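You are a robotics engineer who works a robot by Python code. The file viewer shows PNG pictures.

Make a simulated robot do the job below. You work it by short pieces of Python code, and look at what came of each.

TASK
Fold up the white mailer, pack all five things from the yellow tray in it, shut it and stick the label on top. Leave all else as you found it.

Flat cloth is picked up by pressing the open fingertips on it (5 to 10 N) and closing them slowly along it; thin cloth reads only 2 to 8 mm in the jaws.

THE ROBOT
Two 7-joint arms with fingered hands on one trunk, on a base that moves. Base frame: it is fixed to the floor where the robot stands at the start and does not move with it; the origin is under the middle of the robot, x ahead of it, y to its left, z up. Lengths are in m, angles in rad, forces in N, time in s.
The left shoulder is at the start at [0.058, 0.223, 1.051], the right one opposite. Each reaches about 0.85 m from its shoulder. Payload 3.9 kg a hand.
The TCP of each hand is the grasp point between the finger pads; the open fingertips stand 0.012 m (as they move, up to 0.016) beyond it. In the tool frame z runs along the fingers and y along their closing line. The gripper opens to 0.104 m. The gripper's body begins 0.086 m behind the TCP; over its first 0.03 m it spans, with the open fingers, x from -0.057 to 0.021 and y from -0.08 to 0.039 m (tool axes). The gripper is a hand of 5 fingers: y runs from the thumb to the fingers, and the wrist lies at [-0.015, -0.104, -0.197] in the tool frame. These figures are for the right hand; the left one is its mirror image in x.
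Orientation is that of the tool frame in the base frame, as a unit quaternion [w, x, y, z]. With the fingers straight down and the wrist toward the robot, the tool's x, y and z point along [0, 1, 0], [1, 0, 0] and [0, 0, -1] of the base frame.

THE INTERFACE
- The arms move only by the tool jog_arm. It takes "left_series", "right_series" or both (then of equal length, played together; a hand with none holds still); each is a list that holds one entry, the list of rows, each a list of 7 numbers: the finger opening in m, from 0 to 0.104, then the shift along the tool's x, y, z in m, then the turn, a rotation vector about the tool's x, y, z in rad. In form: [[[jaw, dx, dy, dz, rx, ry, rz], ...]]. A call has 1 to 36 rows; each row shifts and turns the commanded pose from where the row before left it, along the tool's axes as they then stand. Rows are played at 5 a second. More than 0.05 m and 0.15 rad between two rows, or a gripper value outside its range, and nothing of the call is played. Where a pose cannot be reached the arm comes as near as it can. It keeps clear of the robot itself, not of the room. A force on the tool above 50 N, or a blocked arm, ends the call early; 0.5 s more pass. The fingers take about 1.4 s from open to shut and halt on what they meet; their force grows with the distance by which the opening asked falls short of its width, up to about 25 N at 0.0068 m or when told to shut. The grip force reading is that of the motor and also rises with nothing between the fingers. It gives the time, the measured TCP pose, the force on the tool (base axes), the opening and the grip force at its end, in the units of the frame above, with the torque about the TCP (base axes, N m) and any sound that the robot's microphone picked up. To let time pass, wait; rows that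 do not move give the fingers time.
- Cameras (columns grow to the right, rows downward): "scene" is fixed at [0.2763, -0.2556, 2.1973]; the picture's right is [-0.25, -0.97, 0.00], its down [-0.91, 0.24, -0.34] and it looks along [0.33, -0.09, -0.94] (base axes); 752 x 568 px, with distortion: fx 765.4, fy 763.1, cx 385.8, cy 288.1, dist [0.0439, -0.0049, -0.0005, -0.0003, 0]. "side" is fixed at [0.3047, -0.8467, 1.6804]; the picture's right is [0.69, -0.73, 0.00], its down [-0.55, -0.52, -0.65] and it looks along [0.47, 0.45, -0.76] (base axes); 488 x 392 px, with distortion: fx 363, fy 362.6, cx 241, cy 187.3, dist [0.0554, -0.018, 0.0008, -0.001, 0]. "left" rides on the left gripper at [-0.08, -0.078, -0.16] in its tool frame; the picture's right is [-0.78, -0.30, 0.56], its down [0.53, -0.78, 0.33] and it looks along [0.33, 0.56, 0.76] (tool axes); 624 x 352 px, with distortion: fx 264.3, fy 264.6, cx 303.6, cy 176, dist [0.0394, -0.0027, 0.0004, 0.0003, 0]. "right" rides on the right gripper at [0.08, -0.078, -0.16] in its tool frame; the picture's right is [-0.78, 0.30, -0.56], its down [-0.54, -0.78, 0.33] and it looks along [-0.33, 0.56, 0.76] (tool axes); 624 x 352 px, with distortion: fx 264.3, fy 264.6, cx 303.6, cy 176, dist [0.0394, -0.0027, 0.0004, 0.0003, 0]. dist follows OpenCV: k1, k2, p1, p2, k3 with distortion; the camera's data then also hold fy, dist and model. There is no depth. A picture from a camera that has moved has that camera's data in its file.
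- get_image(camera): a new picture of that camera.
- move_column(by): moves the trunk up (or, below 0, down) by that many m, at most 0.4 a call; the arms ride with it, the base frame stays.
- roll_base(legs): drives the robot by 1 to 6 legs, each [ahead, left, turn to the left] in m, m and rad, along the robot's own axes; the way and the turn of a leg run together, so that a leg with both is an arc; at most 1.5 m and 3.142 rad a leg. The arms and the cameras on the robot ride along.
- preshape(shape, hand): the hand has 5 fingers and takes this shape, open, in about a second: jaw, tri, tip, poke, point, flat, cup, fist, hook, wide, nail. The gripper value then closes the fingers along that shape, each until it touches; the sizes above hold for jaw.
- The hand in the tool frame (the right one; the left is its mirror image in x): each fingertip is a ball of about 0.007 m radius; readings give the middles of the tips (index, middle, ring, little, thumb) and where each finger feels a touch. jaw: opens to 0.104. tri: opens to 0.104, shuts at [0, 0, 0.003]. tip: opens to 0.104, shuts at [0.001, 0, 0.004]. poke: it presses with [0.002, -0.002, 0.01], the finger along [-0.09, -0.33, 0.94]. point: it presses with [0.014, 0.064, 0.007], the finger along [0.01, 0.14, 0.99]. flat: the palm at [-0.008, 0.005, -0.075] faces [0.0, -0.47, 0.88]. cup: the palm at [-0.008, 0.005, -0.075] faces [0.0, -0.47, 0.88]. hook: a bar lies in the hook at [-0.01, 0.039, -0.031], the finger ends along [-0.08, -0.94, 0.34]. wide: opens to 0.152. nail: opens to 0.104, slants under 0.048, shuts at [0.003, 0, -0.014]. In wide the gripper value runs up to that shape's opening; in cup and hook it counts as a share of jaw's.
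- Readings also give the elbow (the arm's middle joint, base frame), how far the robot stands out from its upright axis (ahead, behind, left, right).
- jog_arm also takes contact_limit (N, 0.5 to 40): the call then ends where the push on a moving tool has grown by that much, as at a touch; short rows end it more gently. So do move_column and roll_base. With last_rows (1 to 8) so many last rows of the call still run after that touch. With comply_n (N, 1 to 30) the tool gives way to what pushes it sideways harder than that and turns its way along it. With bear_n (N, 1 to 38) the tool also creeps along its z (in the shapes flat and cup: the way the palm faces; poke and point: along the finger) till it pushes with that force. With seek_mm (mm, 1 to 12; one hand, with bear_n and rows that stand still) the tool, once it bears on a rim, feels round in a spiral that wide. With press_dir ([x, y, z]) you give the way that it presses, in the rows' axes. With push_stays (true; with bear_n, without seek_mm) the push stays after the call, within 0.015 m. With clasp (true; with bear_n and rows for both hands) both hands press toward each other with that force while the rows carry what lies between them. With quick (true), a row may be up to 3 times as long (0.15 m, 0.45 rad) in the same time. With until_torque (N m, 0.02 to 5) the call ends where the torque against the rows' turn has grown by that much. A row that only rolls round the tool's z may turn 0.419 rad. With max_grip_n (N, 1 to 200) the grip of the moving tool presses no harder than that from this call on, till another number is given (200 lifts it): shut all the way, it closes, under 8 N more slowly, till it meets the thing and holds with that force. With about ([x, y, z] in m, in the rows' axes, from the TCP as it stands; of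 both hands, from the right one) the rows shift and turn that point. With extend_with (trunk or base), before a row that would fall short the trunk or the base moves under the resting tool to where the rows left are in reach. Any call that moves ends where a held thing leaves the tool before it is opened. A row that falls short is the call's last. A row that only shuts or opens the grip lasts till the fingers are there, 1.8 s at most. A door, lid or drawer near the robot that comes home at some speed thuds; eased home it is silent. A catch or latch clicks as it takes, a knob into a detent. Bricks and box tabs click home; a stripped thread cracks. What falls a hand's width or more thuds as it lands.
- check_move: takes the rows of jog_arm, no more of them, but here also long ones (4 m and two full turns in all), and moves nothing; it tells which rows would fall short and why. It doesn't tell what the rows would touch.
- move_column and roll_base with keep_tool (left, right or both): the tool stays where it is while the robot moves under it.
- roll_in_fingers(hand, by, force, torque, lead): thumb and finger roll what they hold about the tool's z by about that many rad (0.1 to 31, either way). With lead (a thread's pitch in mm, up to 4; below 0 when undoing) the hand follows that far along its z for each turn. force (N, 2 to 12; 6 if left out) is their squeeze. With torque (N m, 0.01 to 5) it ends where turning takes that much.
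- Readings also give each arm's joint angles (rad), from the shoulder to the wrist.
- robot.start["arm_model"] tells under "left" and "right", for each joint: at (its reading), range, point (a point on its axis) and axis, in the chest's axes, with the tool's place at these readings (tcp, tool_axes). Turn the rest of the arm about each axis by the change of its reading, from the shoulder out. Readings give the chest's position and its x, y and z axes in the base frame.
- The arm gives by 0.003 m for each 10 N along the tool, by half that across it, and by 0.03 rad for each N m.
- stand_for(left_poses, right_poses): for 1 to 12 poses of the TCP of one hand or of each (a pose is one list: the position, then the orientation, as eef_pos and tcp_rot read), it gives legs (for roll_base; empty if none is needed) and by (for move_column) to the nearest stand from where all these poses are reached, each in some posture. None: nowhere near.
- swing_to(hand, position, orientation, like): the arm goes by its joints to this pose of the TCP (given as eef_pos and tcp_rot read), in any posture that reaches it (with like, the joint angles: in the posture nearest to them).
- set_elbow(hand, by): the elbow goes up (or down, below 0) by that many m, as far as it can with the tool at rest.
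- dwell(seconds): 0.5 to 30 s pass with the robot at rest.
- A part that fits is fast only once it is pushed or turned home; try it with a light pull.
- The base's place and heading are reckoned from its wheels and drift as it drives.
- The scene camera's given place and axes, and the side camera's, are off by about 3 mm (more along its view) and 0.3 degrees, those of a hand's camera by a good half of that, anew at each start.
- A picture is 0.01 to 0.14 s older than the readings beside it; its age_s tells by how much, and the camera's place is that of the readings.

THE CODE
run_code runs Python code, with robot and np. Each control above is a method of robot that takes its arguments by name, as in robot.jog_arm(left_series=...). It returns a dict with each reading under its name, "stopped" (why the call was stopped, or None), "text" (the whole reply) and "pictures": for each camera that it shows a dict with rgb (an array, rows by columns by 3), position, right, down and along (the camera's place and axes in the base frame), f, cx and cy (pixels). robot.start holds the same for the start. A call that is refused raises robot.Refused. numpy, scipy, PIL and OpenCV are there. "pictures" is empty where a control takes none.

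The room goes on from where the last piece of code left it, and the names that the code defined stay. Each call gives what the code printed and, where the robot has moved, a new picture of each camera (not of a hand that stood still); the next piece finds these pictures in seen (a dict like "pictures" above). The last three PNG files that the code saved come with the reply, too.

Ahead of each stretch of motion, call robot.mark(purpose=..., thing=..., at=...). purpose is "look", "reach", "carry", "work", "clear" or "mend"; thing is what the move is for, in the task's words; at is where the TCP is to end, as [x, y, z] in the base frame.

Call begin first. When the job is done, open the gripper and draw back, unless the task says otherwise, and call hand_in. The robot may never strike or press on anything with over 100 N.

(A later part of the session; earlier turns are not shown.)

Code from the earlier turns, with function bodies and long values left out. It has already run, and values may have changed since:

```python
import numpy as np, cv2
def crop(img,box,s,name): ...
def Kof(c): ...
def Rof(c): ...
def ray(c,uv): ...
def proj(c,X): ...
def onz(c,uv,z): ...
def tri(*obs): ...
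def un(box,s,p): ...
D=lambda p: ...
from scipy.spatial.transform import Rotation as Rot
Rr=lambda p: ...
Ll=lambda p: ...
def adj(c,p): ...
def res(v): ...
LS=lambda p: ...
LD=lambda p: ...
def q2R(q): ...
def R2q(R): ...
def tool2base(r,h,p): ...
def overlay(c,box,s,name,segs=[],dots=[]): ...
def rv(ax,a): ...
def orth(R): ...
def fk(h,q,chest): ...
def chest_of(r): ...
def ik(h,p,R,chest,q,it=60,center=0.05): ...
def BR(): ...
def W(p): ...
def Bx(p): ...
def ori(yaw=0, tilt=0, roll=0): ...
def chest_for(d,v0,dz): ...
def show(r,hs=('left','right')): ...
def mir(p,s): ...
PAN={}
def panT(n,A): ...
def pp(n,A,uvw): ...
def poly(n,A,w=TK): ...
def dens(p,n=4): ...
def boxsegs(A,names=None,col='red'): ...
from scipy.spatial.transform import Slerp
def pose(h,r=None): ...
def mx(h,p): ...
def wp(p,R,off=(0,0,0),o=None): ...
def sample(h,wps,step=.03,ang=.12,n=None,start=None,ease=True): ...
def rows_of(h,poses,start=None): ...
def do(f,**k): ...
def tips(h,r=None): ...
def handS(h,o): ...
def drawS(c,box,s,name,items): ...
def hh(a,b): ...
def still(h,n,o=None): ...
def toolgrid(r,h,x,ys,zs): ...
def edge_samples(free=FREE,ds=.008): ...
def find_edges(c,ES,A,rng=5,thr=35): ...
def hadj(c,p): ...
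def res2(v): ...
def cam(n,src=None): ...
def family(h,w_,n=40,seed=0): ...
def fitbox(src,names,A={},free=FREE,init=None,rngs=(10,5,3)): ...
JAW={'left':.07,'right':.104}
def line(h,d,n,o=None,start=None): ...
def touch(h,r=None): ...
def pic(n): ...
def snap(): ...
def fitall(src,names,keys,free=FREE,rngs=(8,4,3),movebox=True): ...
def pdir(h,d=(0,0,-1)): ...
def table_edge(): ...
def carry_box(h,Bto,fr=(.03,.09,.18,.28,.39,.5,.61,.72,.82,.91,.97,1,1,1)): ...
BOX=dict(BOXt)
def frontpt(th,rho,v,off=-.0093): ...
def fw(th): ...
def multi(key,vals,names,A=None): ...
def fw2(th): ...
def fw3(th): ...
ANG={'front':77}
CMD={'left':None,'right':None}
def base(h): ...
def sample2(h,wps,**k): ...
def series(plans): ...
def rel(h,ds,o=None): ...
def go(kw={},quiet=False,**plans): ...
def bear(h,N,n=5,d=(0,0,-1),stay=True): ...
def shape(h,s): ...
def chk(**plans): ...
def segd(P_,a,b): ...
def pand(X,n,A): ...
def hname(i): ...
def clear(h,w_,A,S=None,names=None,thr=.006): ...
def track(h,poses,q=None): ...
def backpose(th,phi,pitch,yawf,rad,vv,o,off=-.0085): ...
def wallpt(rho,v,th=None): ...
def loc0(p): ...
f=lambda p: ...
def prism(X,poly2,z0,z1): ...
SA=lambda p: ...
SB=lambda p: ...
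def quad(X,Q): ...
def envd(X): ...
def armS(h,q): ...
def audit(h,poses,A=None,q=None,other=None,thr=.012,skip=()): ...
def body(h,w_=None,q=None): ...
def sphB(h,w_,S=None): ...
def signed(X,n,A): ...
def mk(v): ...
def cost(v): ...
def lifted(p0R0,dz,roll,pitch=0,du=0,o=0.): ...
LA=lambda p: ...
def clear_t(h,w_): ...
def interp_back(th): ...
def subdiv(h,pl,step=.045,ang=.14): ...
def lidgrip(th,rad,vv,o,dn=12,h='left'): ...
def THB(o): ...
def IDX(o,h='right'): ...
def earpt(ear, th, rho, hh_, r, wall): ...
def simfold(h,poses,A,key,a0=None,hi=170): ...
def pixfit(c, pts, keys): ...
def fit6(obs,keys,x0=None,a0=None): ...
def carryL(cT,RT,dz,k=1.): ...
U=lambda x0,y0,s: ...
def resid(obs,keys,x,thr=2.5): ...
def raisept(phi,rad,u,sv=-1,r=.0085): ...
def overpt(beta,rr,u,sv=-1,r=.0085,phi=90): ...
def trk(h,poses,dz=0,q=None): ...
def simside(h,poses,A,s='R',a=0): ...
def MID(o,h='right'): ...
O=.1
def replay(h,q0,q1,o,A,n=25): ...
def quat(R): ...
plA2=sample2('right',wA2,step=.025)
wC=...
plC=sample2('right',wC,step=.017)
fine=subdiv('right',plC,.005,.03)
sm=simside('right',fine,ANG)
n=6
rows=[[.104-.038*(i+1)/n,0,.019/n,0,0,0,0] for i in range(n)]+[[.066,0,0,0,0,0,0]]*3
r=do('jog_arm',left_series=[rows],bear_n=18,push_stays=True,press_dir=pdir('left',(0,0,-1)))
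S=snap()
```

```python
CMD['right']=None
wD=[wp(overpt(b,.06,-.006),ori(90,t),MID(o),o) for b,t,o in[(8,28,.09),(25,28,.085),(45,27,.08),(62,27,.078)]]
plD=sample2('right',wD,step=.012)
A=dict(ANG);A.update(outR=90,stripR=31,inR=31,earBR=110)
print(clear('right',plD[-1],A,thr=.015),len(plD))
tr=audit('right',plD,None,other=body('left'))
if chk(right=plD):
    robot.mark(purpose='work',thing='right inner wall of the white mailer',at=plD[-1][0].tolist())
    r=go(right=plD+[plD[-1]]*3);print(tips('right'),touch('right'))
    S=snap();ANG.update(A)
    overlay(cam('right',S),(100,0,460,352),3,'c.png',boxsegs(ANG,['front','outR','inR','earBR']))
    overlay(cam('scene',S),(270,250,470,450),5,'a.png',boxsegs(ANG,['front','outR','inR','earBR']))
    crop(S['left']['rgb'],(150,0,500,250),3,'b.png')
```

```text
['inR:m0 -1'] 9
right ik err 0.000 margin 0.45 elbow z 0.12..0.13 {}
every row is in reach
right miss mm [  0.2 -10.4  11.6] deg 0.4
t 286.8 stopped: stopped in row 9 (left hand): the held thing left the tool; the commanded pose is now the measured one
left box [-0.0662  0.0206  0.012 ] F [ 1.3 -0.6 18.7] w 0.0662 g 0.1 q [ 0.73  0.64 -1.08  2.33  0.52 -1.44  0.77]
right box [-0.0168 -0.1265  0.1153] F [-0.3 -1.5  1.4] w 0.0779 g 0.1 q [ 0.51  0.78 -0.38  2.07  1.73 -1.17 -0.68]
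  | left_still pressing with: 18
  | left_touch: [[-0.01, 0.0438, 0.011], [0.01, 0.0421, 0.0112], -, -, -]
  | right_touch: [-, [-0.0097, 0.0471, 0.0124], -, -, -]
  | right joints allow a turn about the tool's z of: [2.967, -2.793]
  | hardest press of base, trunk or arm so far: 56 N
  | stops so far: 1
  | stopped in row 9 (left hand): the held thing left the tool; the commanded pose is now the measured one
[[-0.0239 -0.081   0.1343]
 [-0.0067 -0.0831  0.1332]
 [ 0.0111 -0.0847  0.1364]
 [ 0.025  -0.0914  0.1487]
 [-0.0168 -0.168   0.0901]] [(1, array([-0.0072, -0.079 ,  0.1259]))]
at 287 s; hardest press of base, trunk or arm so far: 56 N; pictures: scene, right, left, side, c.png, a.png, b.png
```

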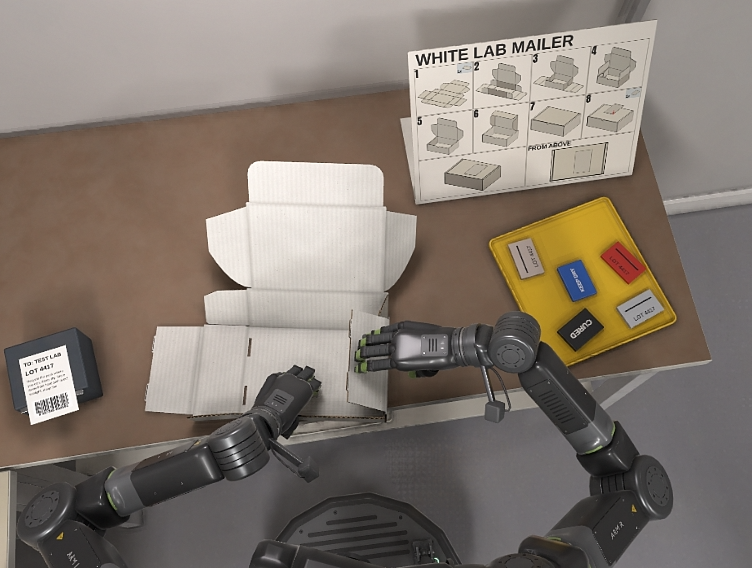

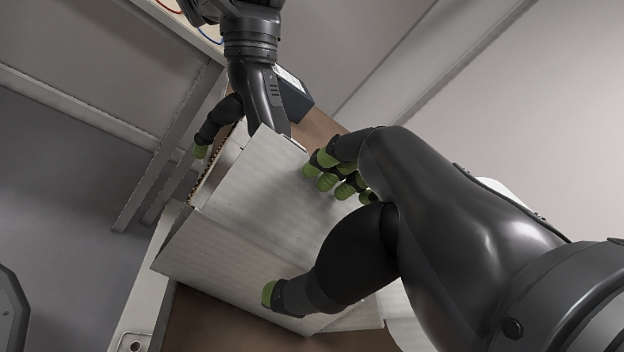

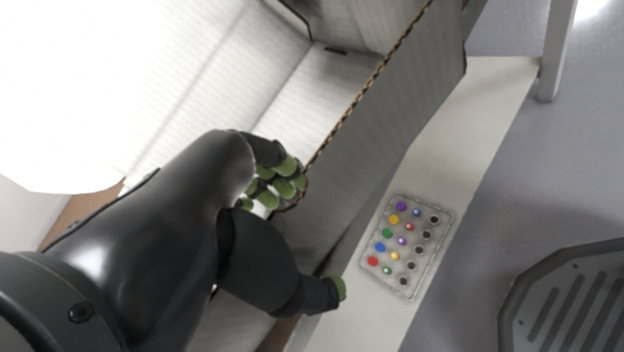

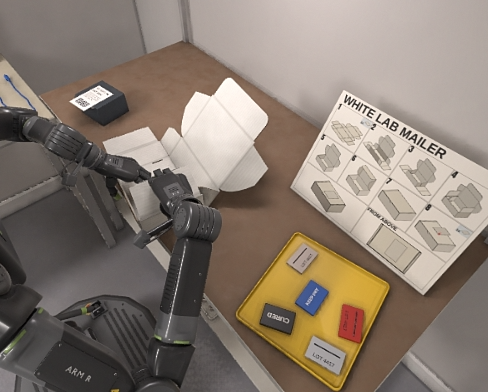

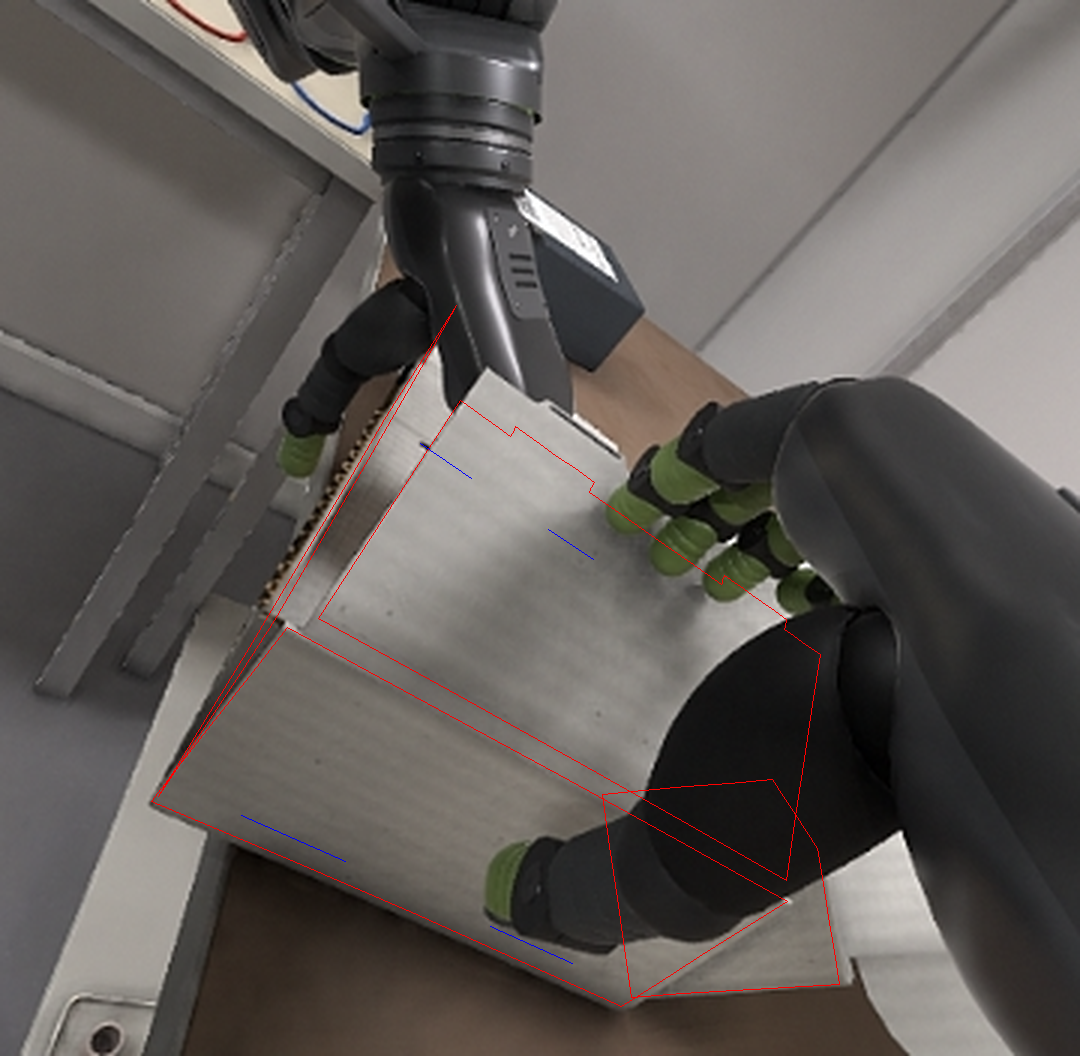

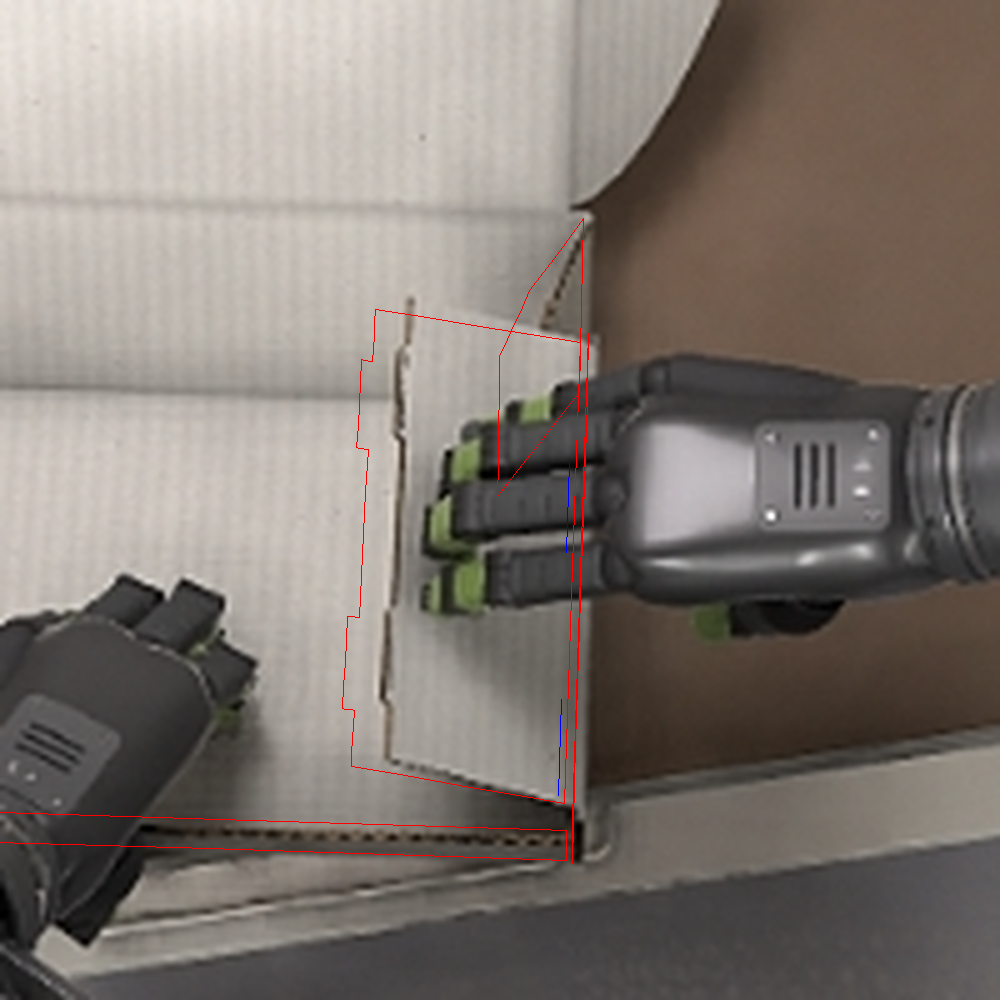

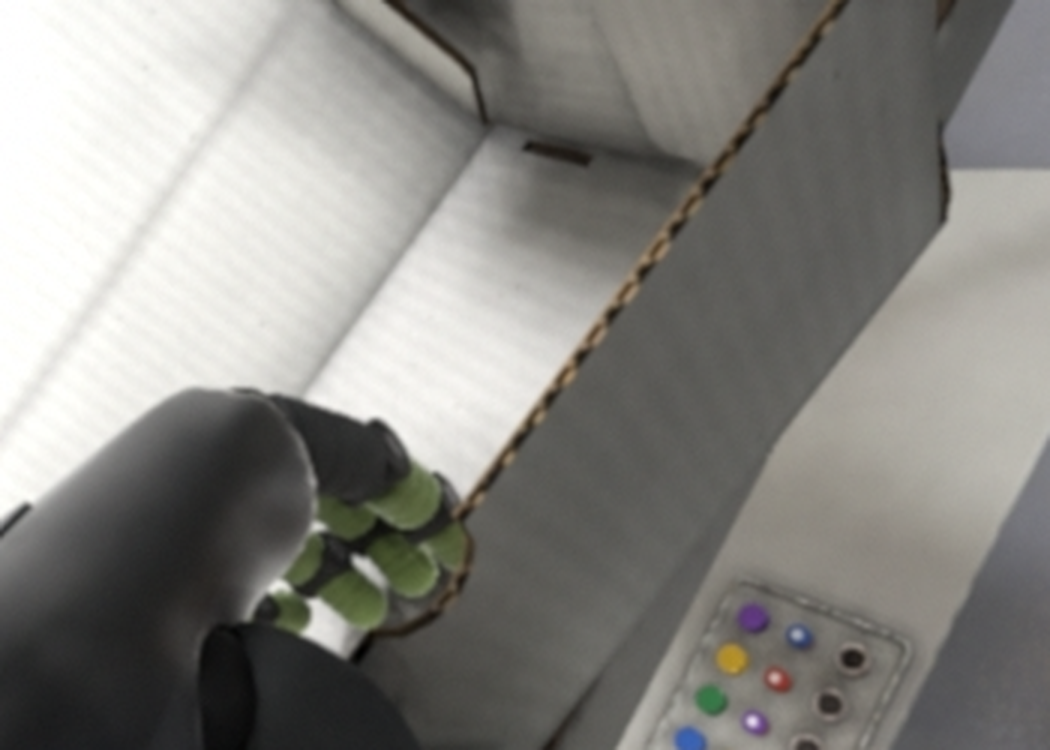

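```python
CMD['right']=None
wD=[wp(overpt(b,.06,-.006),ori(90,t),MID(o),o) for b,t,o in[(56,27,.078),(66,27,.078)]]
plD=sample2('right',wD,n=5)
r=go(dict(contact_limit=5),right=plD+[plD[-1]]*3);print(tips('right'),touch('right'))
S=snap();ANG.update(stripR=33,inR=33,earBR=114)
overlay(cam('scene',S),(270,250,470,450),5,'a.png',boxsegs(ANG,['front','outR','inR','earBR']))
crop(S['left']['rgb'],(150,0,500,250),3,'b.png')
```

```text
right miss mm [ 0.5 -1.   1. ] deg 0.2
t 288.6 stopped: None
left box [-0.0656  0.02    0.0146] F [ 3.5 -2.8 18.8] w 0.0654 g 0.0 q [ 0.74  0.64 -1.08  2.33  0.51 -1.44  0.76]
right box [-0.0165 -0.1146  0.101 ] F [-1.2 -1.   1.8] w 0.0765 g 0.0 q [ 0.5   0.75 -0.42  2.05  1.68 -1.15 -0.69]
  | left_mean force: [2.26, -3.86, 18.12]
  | left_still pressing with: 18
  | left_touch: [-, [0.0093, 0.041, 0.0121], -, -, -]
  | right_mean force: [-1.61, -1.41, 2.28]
  | right_touch: [-, [-0.0087, 0.0469, 0.0123], -, -, -]
  | right joints allow a turn about the tool's z of: [1.92, -2.967]
  | hardest press of base, trunk or arm so far: 56 N
  | stops so far: 1
[[-0.0226 -0.0715  0.1178]
 [-0.0058 -0.0721  0.1186]
 [ 0.0114 -0.0727  0.122 ]
 [ 0.0253 -0.0793  0.1343]
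 [-0.0164 -0.1561  0.076 ]] [(1, array([-0.0079, -0.0672,  0.1114]))]
at 289 s; hardest press of base, trunk or arm so far: 56 N; pictures: scene, right, side, a.png, b.png
```

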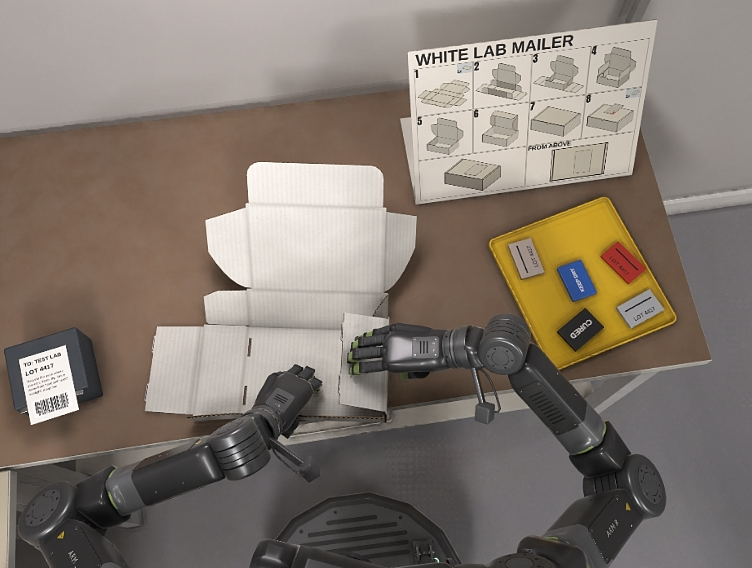

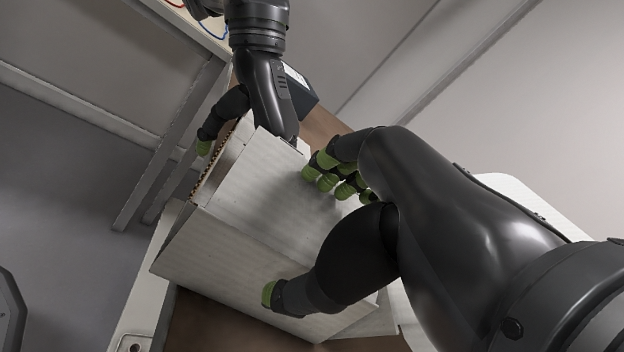

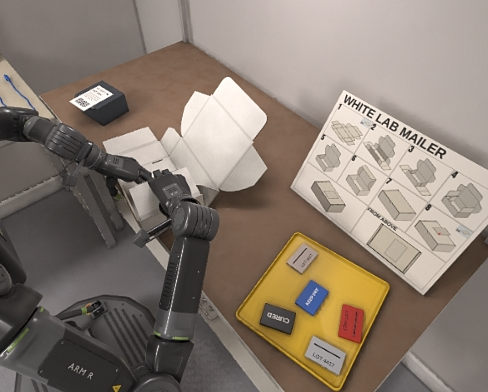

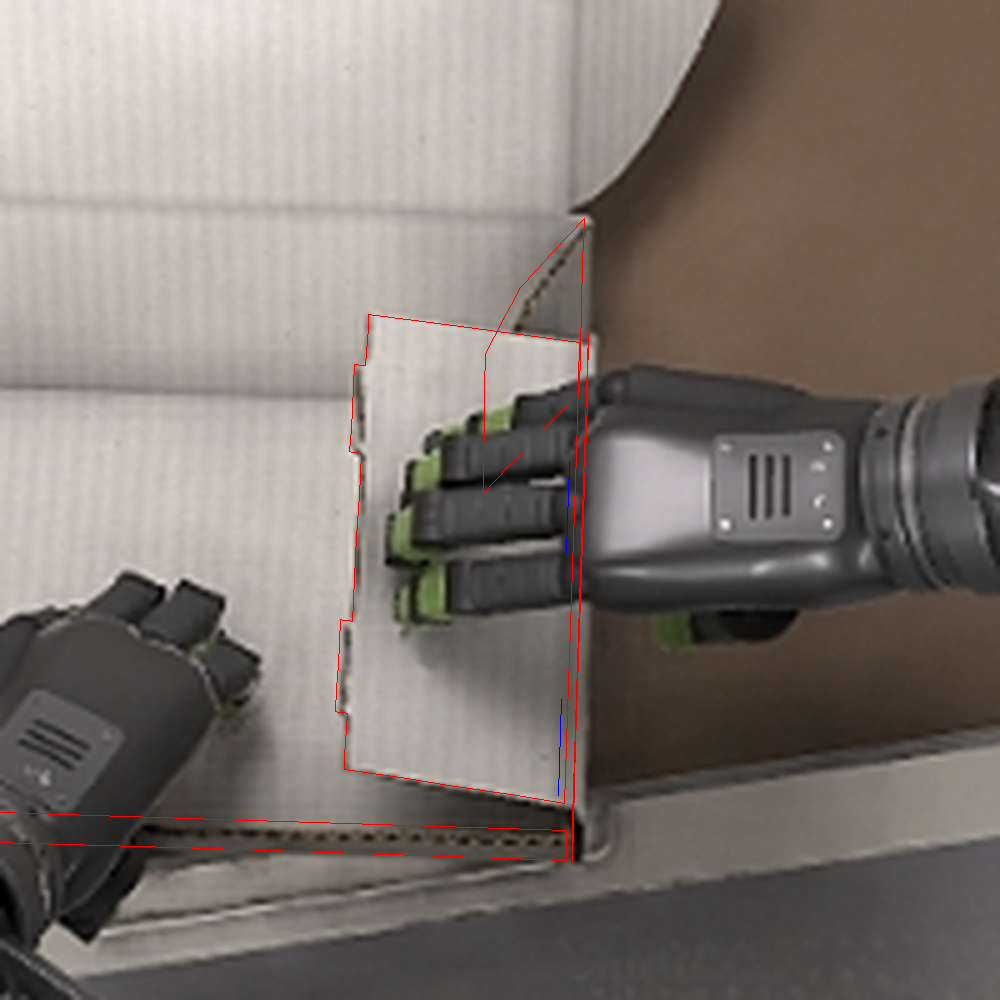

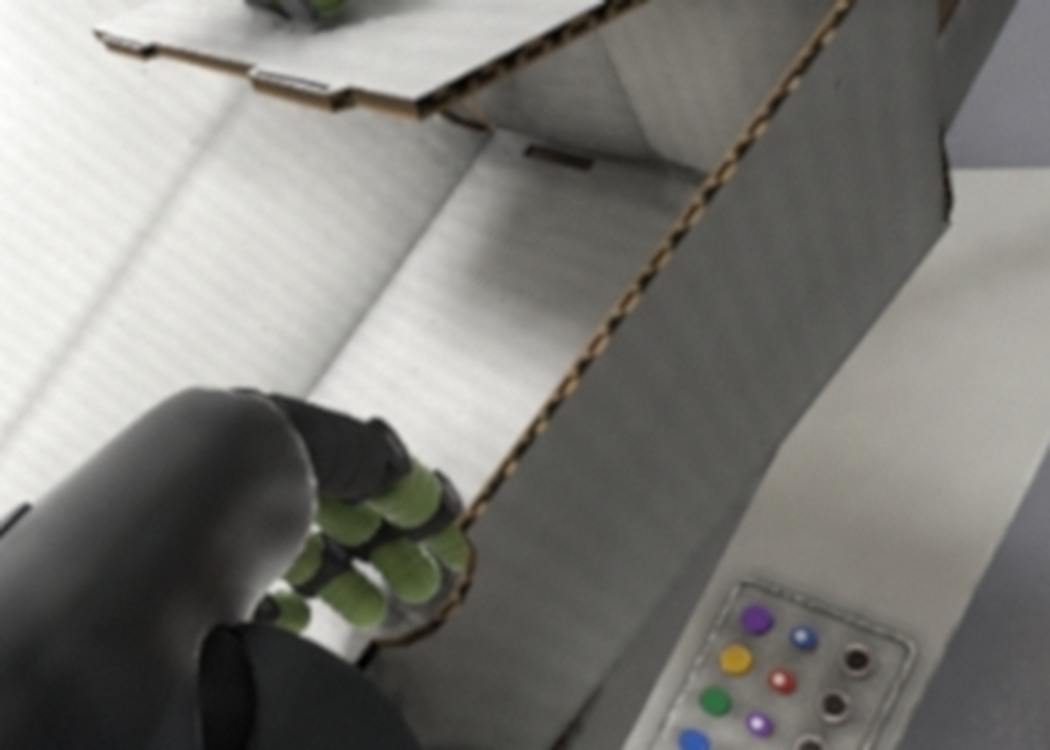

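```python
ANG.update(front=83,back=48,earBR=110)
CMD['left']=None
pL,RL=pose('left')
def lidpush(th,rad,vv,o,gap,dn=12,turn=0):
    p,R,_=lidgrip(th,rad,vv,o,dn);y=R[:,1]
    R2=rv(R[:,0],np.radians(turn))@R
    tip=p+R@[0,0,.003]+y*(.0015+.007+gap)
    return (tip-R2@np.array([0,o/2+.007,.004]),R2,o)
OL=.07
g0=lidpush(48,.275,.135,OL,.016);g1=lidpush(48,.275,.078,OL,.012)
Rm=Slerp([0,1],Rot.from_matrix([RL,g0[1]]))([.22,.55,.88]).as_matrix()
wl=[(pL+BR()@[-.008,.002,.03],RL,.08),(pL+BR()@[-.008,.015,.095],RL,.08),(W([-.0,.10,.17]),Rm[0],.075),(W([.12,.165,.225]),Rm[1],OL),(W([.215,.175,.225]),Rm[2],OL),g0,g1]
plL=sample2('left',wl,step=.035,ang=.135)
print(len(plL))
tr=audit('left',subdiv('left',plL,.01,.05),ANG,other=body('right'))
print(np.round(tr[-1][0],2))
arc=[lidpush(t,.275,.078,OL,0) for t in np.linspace(48,89,12)]
tr=audit('left',arc,None,q=tr[-1][0],other=body('right'))
chk(left=plL)
```

```text
22
left ik err 0.016 margin 0.00 elbow z 0.12..0.33 {'table': '5mm row0 m0', 'base': '2mm row0 m0', 'front': '0mm row0 thumb4', 'tuck': '8mm row71 i0', 'lid': '11mm row71 l0'}
[ 1.45  0.11 -0.27  0.33  1.27 -1.46  0.81]
left ik err 0.000 margin 0.48 elbow z 0.13..0.26 {}
left hand would fall short: row 18, 19 (row 18: the arm is stretched; short by 0.011 m and 0.052 rad; the last pose is in reach with the trunk moved by -0.05 m; with extend_with the robot looks for a place from which the rows are in reach)
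at 289 s; hardest press of base, trunk or arm so far: 56 N; pictures: scene, side
```

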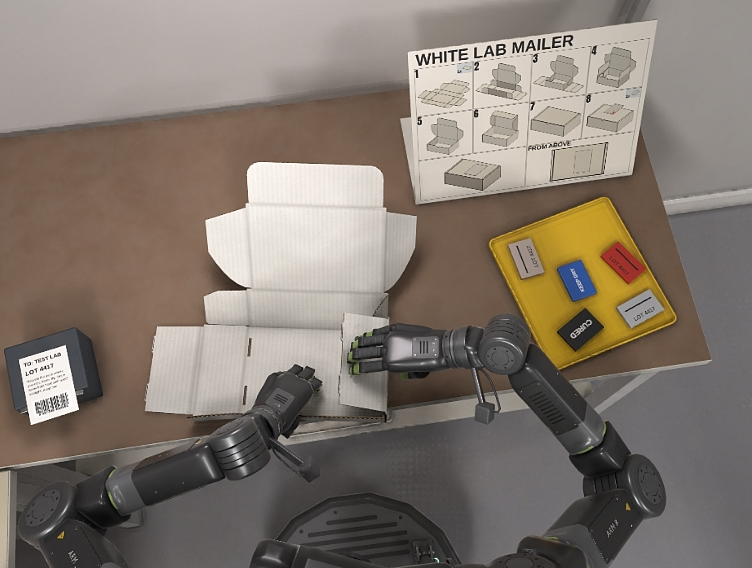

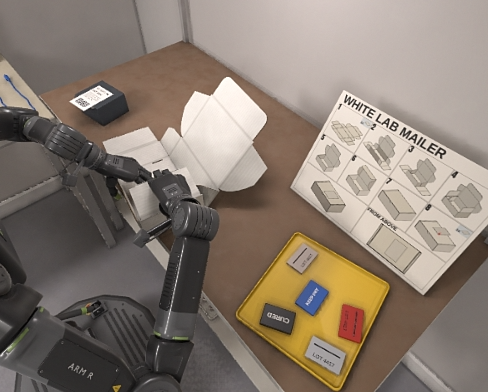

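```python
for rad,dn,turn in[(.275,2,0),(.275,2,10),(.275,2,-10),(.27,0,-8),(.27,-4,-5)]:
    g0=lidpush(48,rad,.13,OL,.016,dn,turn);g1=lidpush(48,rad,.08,OL,.012,dn,turn)
    t_=track('left',[g0,g0,g1],np.array([1.18,.36,-.78,.97,1.85,-.92,.96]))
    print(rad,dn,turn,[(round(x_[1],3),round(x_[0][3],2)) for x_ in t_[1:]],clear('left',g0,ANG,thr=.012),clear('left',g1,ANG,thr=.012),clear('left',lidpush(48,rad,.08,OL,0,dn,turn),ANG,thr=.004))
```

```text
0.275 2 0 [(np.float64(0.0), np.float64(0.45)), (np.float64(0.0), np.float64(0.69))] [] ['lid:l0 11', 'tuck:i0 8', 'dustL:l5 5'] ['lid:l0 -1', 'tuck:i0 -4', 'dustL:l1 1']
0.275 2 10 [(np.float64(0.028), np.float64(0.37)), (np.float64(0.01), np.float64(0.04))] [] ['tuck:i0 9', 'dustL:palm 11'] ['lid:l0 2', 'tuck:i0 -3']
0.275 2 -10 [(np.float64(0.0), np.float64(0.85)), (np.float64(0.0), np.float64(0.97))] [] ['lid:l1 6', 'tuck:i2 6', 'dustL:l4 0'] ['lid:l1 -6', 'tuck:i2 -6', 'dustL:l1 -4']
0.27 0 -8 [(np.float64(0.0), np.float64(0.86)), (np.float64(0.0), np.float64(0.98))] [] ['lid:l1 7', 'tuck:i2 7', 'dustL:l4 -5'] ['lid:l1 -5', 'tuck:i2 -5', 'dustL:l2 -5']
0.27 -4 -5 [(np.float64(0.0), np.float64(0.85)), (np.float64(0.0), np.float64(0.98))] ['dustL:l4 10'] ['lid:l0 9', 'tuck:i2 8', 'dustL:l5 -7'] ['lid:l0 -3', 'tuck:i2 -3', 'dustL:l4 -8']
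at 289 s; hardest press of base, trunk or arm so far: 56 N; pictures: none, as the robot has not moved
```

```python
rad,dn,turn=.278,4,-8
g0=lidpush(48,rad,.13,OL,.022,dn,turn);g1=lidpush(48,rad,.082,OL,.016,dn,turn)
Rm=Slerp([0,1],Rot.from_matrix([RL,g0[1]]))([.22,.55,.88]).as_matrix()
wl=[(pL+BR()@[-.008,.002,.03],RL,.08),(pL+BR()@[-.008,.015,.095],RL,.08),(W([-.0,.10,.17]),Rm[0],.075),(W([.12,.16,.225]),Rm[1],OL),(W([.21,.165,.228]),Rm[2],OL),g0,g1]
plL=sample2('left',wl,step=.035,ang=.135)
tr=audit('left',subdiv('left',plL,.01,.05),ANG,other=body('right'))
if chk(left=plL):
    robot.mark(purpose='reach',thing='lid of the white mailer, to bring the back wall upright',at=plL[-1][0].tolist())
    r=go(left=plL);print(tips('left'),touch('right'))
```

```text
left ik err 0.000 margin 0.08 elbow z 0.12..0.27 {'table': '5mm row0 m0', 'base': '2mm row0 m0', 'front': '0mm row0 thumb4', 'lid': '11mm row71 l1', 'tuck': '10mm row71 i2', 'dustL': '9mm row71 l4'}
every row is in reach
left miss mm [  5.7  -0.4 -18.7] deg 2.6
t 293.6 stopped: None
left box [0.2615 0.0797 0.2011] F [-0.2  0.1  0.7] w 0.0699 g 0.0 q [ 1.23  0.21 -0.43  0.8   1.31 -1.3   1.2 ]
right box [-0.0154 -0.1124  0.0983] F [-0.5 -0.7  1.9] w 0.0764 g 0.1 q [ 0.5   0.75 -0.42  2.06  1.68 -1.15 -0.69]
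  | right_touch: [-, [-0.0099, 0.0459, 0.0114], -, -, -]
  | left joints allow a turn about the tool's z of: [1.396, -0.349]
  | hardest press of base, trunk or arm so far: 56 N
  | stops so far: 1
[[0.2955 0.0812 0.1758]
 [0.2855 0.0832 0.1632]
 [0.2733 0.0885 0.1522]
 [0.2632 0.1026 0.1427]
 [0.2311 0.07   0.2302]] [(1, array([-0.0056, -0.0663,  0.1089]))]
at 294 s; hardest press of base, trunk or arm so far: 56 N; pictures: scene, left, side
```

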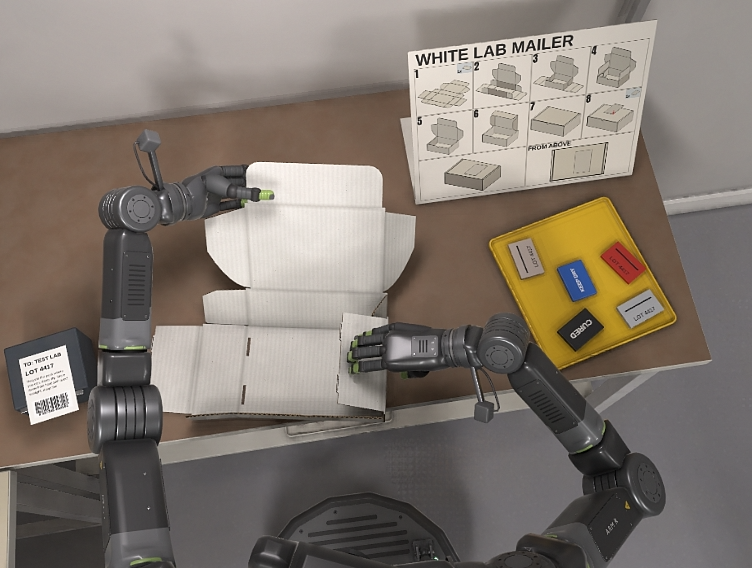

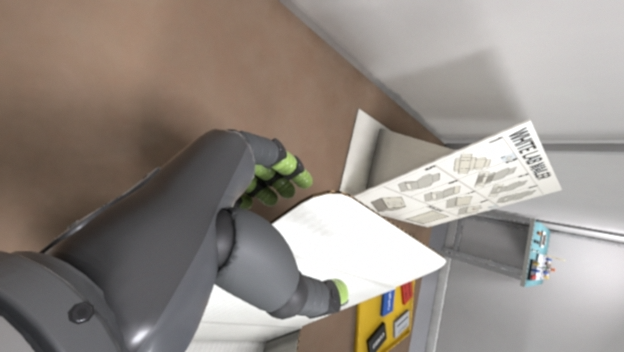

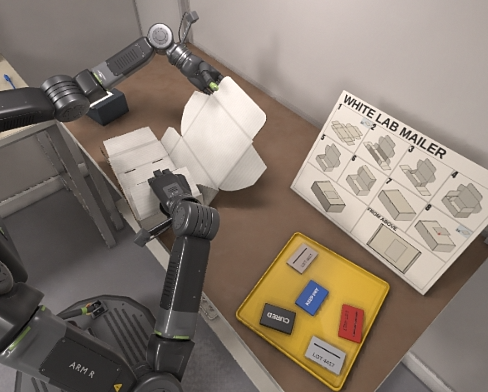

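```python
CMD['left']=None;CMD['right']=None
S=snap()
FRL=[('inL',[0,5,10]),('outL',[0,2])]
FR7=[('tuck',[0,3,6]),('earBL',[1,2,3]),('inL',[0,5,10]),('dustL',[2,3,4,5]),('dustR',[2,3,4,5])]
fitall(S,['scene','side'],['back','lid','tuck','dustL','dustR'],free=FR7,rngs=(6,4,3))
ths=[45,49,54,59,64,69,74,79,83,86,87.5]
arc=[lidpush(t,.278,.08,OL,.002,dn,turn*(88-t)/43) for t in ths]
plL=subdiv('left',arc)
tr=audit('left',plL,None,other=body('right'))
if chk(left=plL):
    robot.mark(purpose='work',thing='back wall of the white mailer',at=plL[-1][0].tolist())
    r=go(left=plL+[plL[-1]]*2);print(tips('left'),touch('left'),touch('right'))
    S=snap();ANG.update(back=86,earBR=90)
    overlay(cam('scene',S),(130,150,510,450),3,'a.png',boxsegs(ANG,list(PAN)))
```

```text
fit [ 0.6199 -0.2257 -0.2903] {'back': np.float64(49.5), 'lid': np.float64(-0.8), 'tuck': np.float64(-2.3), 'dustL': np.float64(1.8), 'dustR': np.float64(-40.4)} [150, 175] med 0.15 vs start [-0.0897 -0.03   -0.001 ] -9.6
left ik err 0.000 margin 0.63 elbow z 0.11..0.22 {}
every row is in reach
left miss mm [-3.  -1.3 -0.1] deg 0.4
t 297.3 stopped: None
left box [0.0606 0.0827 0.2808] F [ 0.6  0.7 -0.3] w 0.0699 g 0.0 q [ 0.63  0.47 -0.13  1.88  1.52 -1.09  1.02]
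right box [-0.0161 -0.1138  0.0982] F [-0.5 -1.3  1.3] w 0.0769 g 0.1 q [ 0.5   0.75 -0.42  2.05  1.68 -1.15 -0.69]
  | left_mean force: [0.26, 0.36, 0.06]
  | right_mean force: [0.02, -0.1, 1.77]
  | right_touch: [-, [-0.0091, 0.0472, 0.012], -, -, -]
  | left joints allow a turn about the tool's z of: [2.443, -2.793]
  | hardest press of base, trunk or arm so far: 56 N
  | stops so far: 1
[[0.1027 0.0779 0.284 ]
 [0.1037 0.0793 0.2679]
 [0.1025 0.0846 0.2515]
 [0.1037 0.0983 0.2367]
 [0.0177 0.0793 0.283 ]] None [(1, array([-0.0074, -0.0662,  0.1089]))]
at 297 s; hardest press of base, trunk or arm so far: 56 N; pictures: scene, left, side, a.png
```

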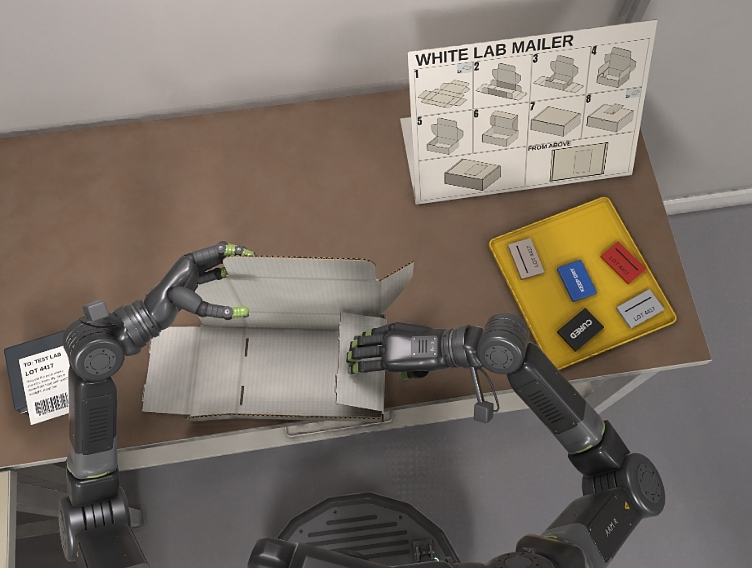

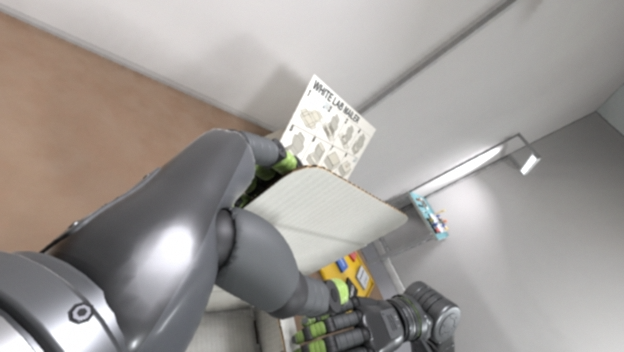

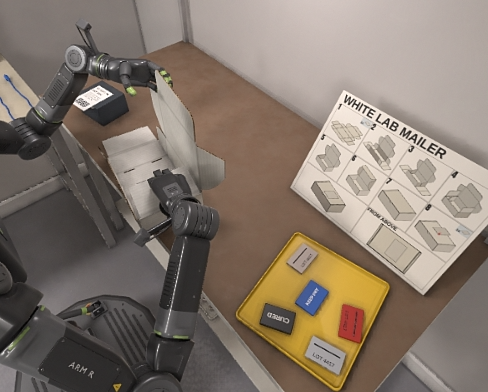

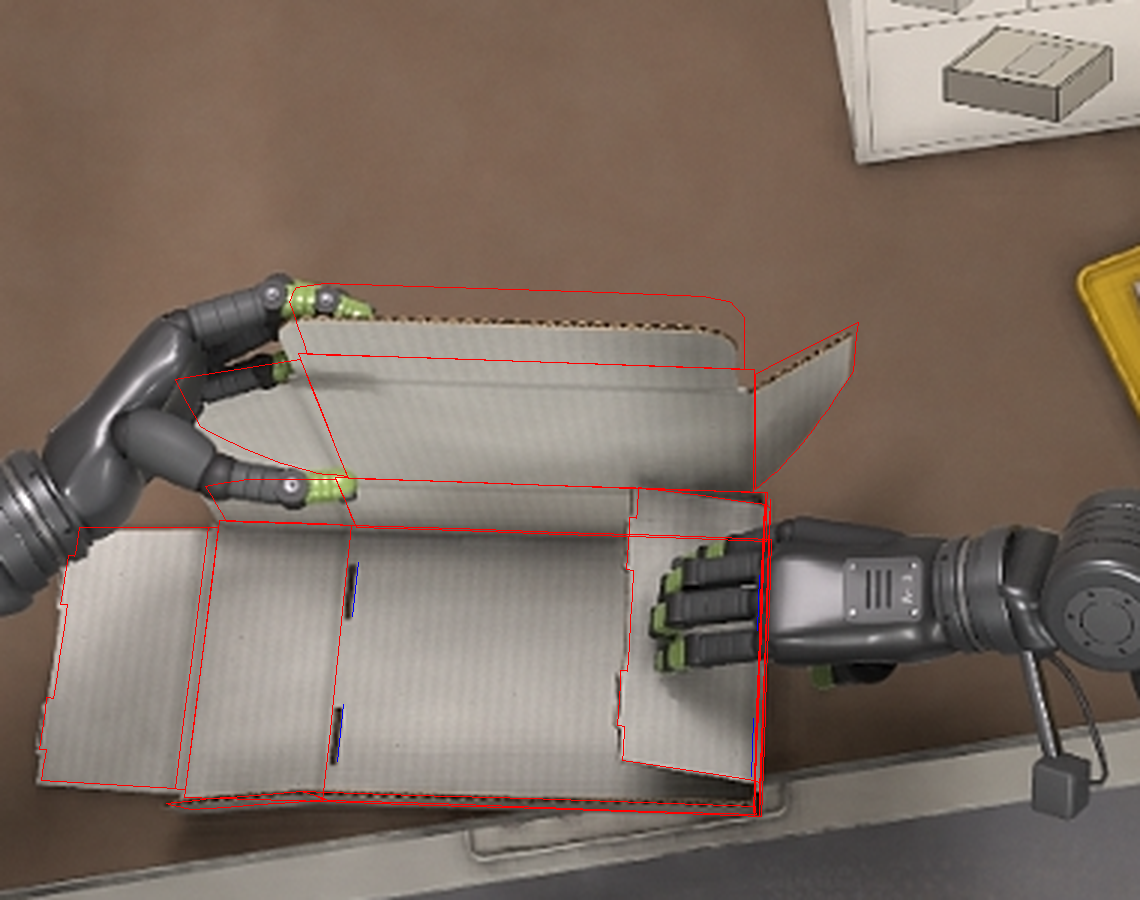

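```python
ANG.update(back=89,lid=0,tuck=0)
fitall(S,['scene','side'],['back','lid','tuck','dustL','dustR'],free=FR7,rngs=(6,4,3))
overlay(cam('left',S),(150,220,420,352),4,'b.png',boxsegs(ANG,['earBR','earFR','base']))
overlay(cam('right',S),(100,0,460,352),3,'c.png',boxsegs(ANG,['front','outR','inR','back']))
overlay(cam('scene',S),(270,250,470,450),5,'a.png',boxsegs(ANG,['front','outR','inR','back']))
print(tips('right'))
```

```text
fit [ 0.6207 -0.2224 -0.2833] {'back': np.float64(88.0), 'lid': np.float64(0.6), 'tuck': np.float64(-1.5), 'dustL': np.float64(0.4), 'dustR': np.float64(-40.4)} [44, 77] med 0.08 vs start [-0.0893 -0.0266 -0.001 ] -9.2
[[-0.0227 -0.074   0.1149]
 [-0.006  -0.0748  0.1153]
 [ 0.0113 -0.0752  0.119 ]
 [ 0.0255 -0.0808  0.132 ]
 [-0.0168 -0.1588  0.0733]]
at 297 s; hardest press of base, trunk or arm so far: 56 N; pictures: b.png, c.png, a.png
```

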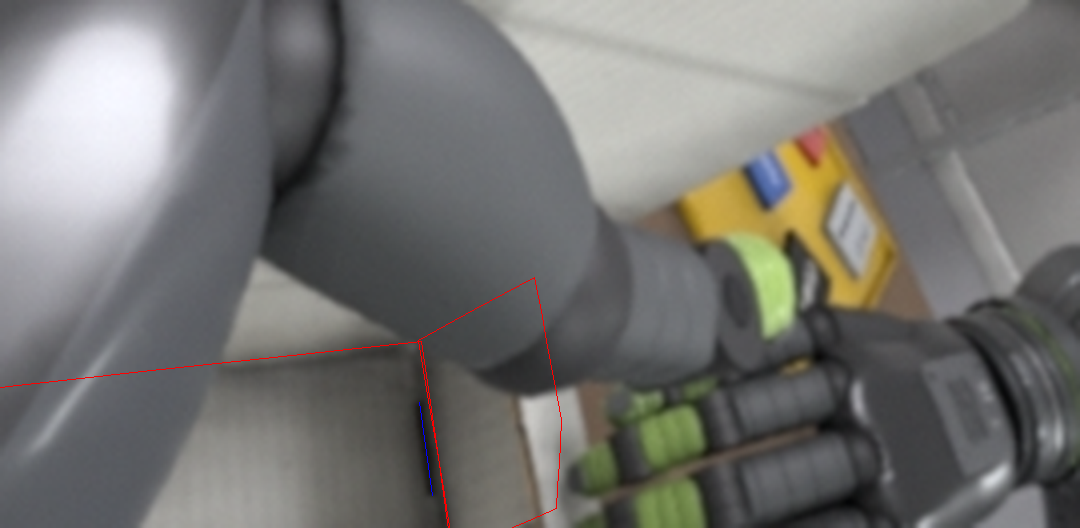

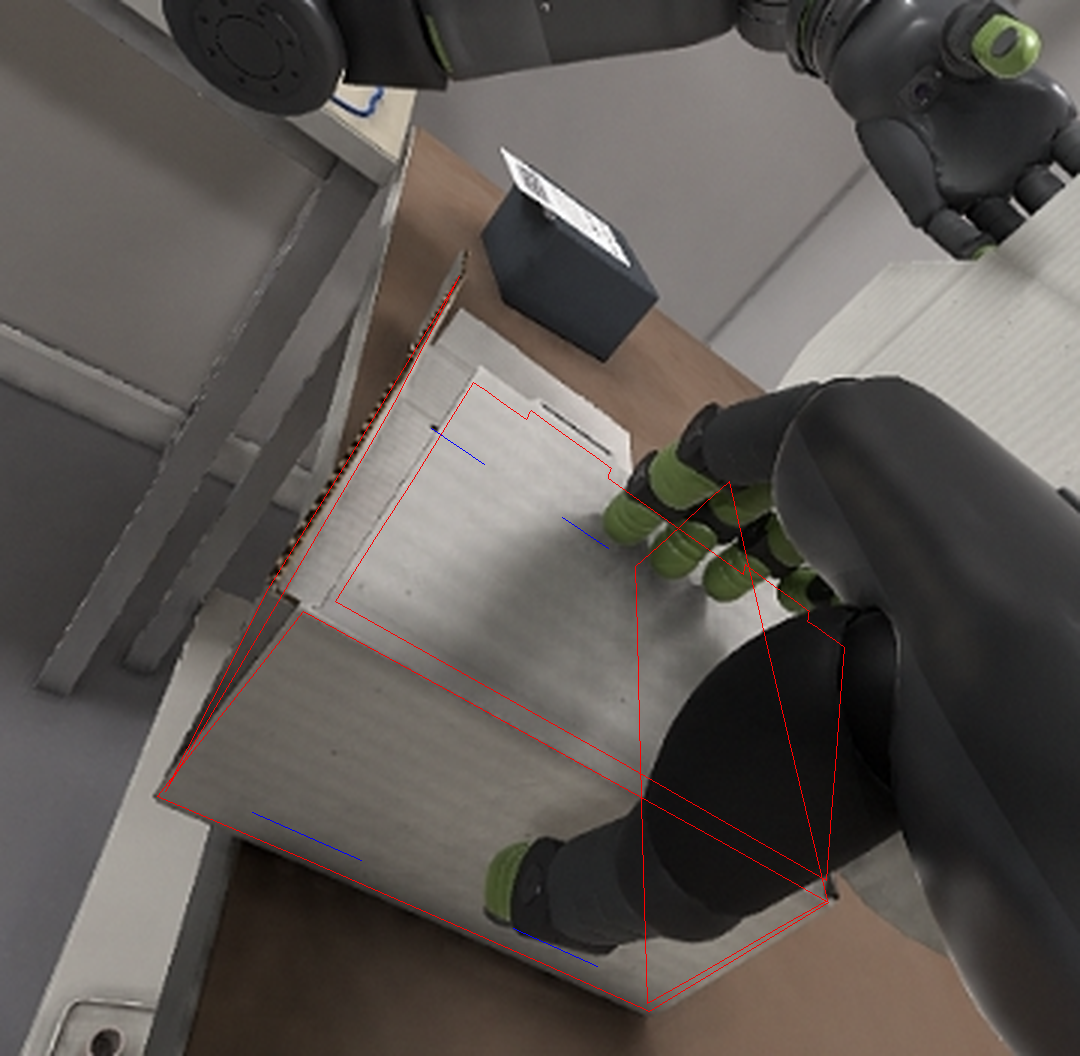

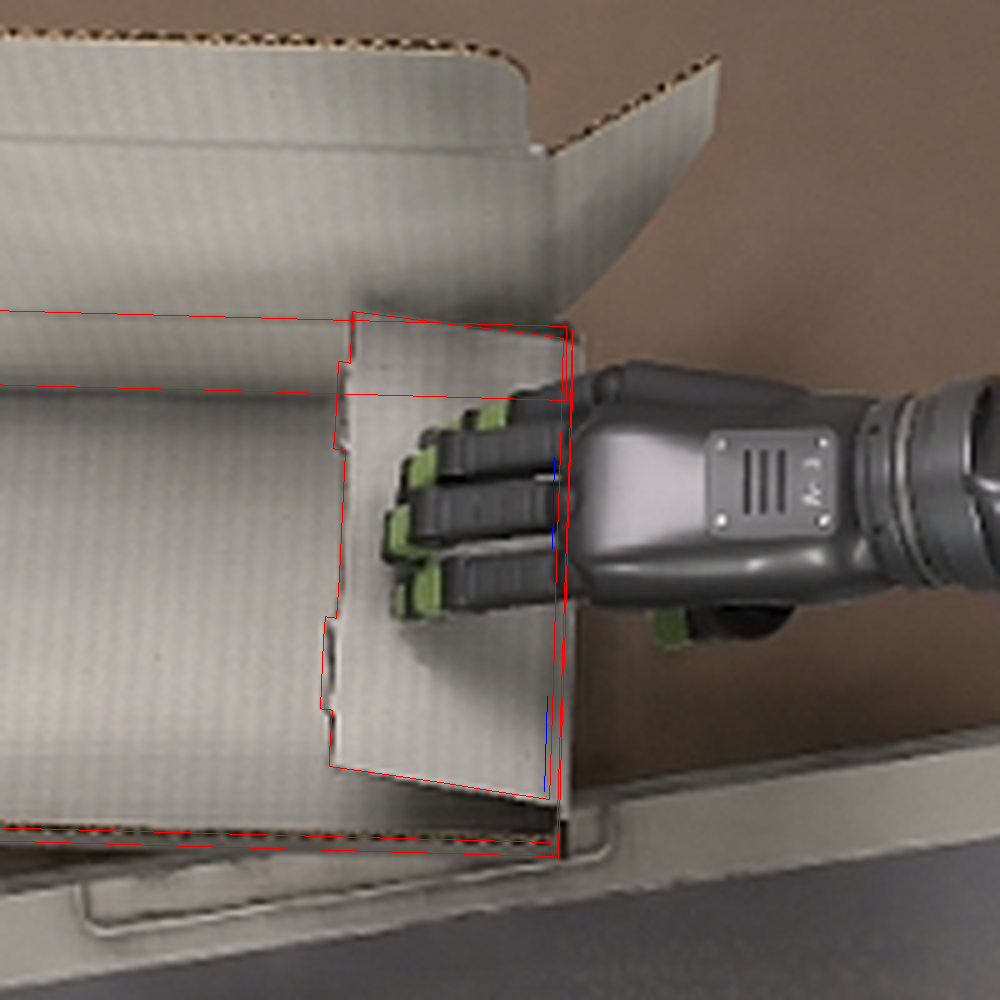

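```python
BOX['c']=W([0,-.0012,0]);ANG.update(front=81,earFR=90,earBR=90)
def rollpose(beta,rr,wt,u=-.006,sv=-1,gap=0.,h='right'):
    f=overpt(beta,rr,u,sv);t=np.array([u,sv*(.1348+gap),wt]);d=f-t
    o=np.hypot(d[1],d[2])-.014;tilt=np.degrees(np.arctan2(d[2],abs(d[1])))+np.degrees(.002/(o+.014))
    return wp(f,ori(-90*sv,tilt),MID(o,h),o),tilt
wE=[]
for b,rr,wt,gap in[(78,.058,.064,.012),(92,.057,.054,.003),(110,.056,.047,0),(130,.055,.04,0),(150,.055,.033,0)]:
    w_,t=rollpose(b,rr,wt,gap=gap);wE.append(w_);A=dict(ANG);A.update(stripR=b/2,inR=b/2)
    print(b,'o %.3f tilt %.0f'%(w_[2],t),clear('right',w_,A,thr=.008))
plE=sample2('right',wE,step=.009,ang=.06)
tr=audit('right',plE,None,other=body('left'));print(len(plE))
if chk(right=plE):
    robot.mark(purpose='work',thing='right inner wall of the white mailer',at=plE[-1][0].tolist())
    r=go(dict(contact_limit=8,max_grip_n=20),right=plE+[plE[-1]]*2);print(tips('right'),touch('right'))
```

```text
78 o 0.076 tilt 28 ['inR:m0 -1']
92 o 0.069 tilt 28 ['earFR:thumb0 5', 'outR:thumb0 2', 'inR:m0 -1']
110 o 0.060 tilt 22 ['earFR:thumb0 2', 'outR:thumb0 -1', 'inR:m0 -1']
130 o 0.050 tilt 14 ['earFR:thumb0 2', 'outR:thumb0 -1', 'inR:m0 -1']
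150 o 0.036 tilt 8 ['earFR:thumb0 2', 'outR:thumb0 -1', 'inR:m0 -1']
right ik err 0.000 margin 0.47 elbow z 0.10..0.15 {}
12
every row is in reach
right miss mm [-0.7 -0.  -0.5] deg 0.2
t 301.0 stopped: None
left box [0.0615 0.0794 0.2803] F [-0.6  0.6  0.3] w 0.0699 g 0.0 q [ 0.63  0.47 -0.13  1.88  1.52 -1.09  1.02]
right box [-0.0177 -0.1102  0.0381] F [-1.2 -0.8  1.2] w 0.0313 g 5.1 q [ 0.64  0.7  -0.65  2.04  1.38 -1.3  -0.51]
  | left_mean force: [0.02, 0.08, -0.1]
  | right_mean force: [0.5, -0.55, 2.54]
  | right_touch: [[0.0056, 0.0183, 0.0061], [-0.0106, 0.0178, 0.0062], -, -, [0.0007, -0.0137, 0.0032]]
  | right joints allow a turn about the tool's z of: [1.745, -2.967]
  | hardest press of base, trunk or arm so far: 56 N
  | stops so far: 1
[[-0.0236 -0.0874  0.0372]
 [-0.0069 -0.0849  0.0375]
 [ 0.0095 -0.0842  0.042 ]
 [ 0.0253 -0.0893  0.0534]
 [-0.0192 -0.1289  0.0335]] [(0, array([-0.0233, -0.0912,  0.0346])), (1, array([-0.0071, -0.0917,  0.0344])), (4, array([-0.0184, -0.1233,  0.033 ]))]
at 301 s; hardest press of base, trunk or arm so far: 56 N; pictures: scene, right, side
```

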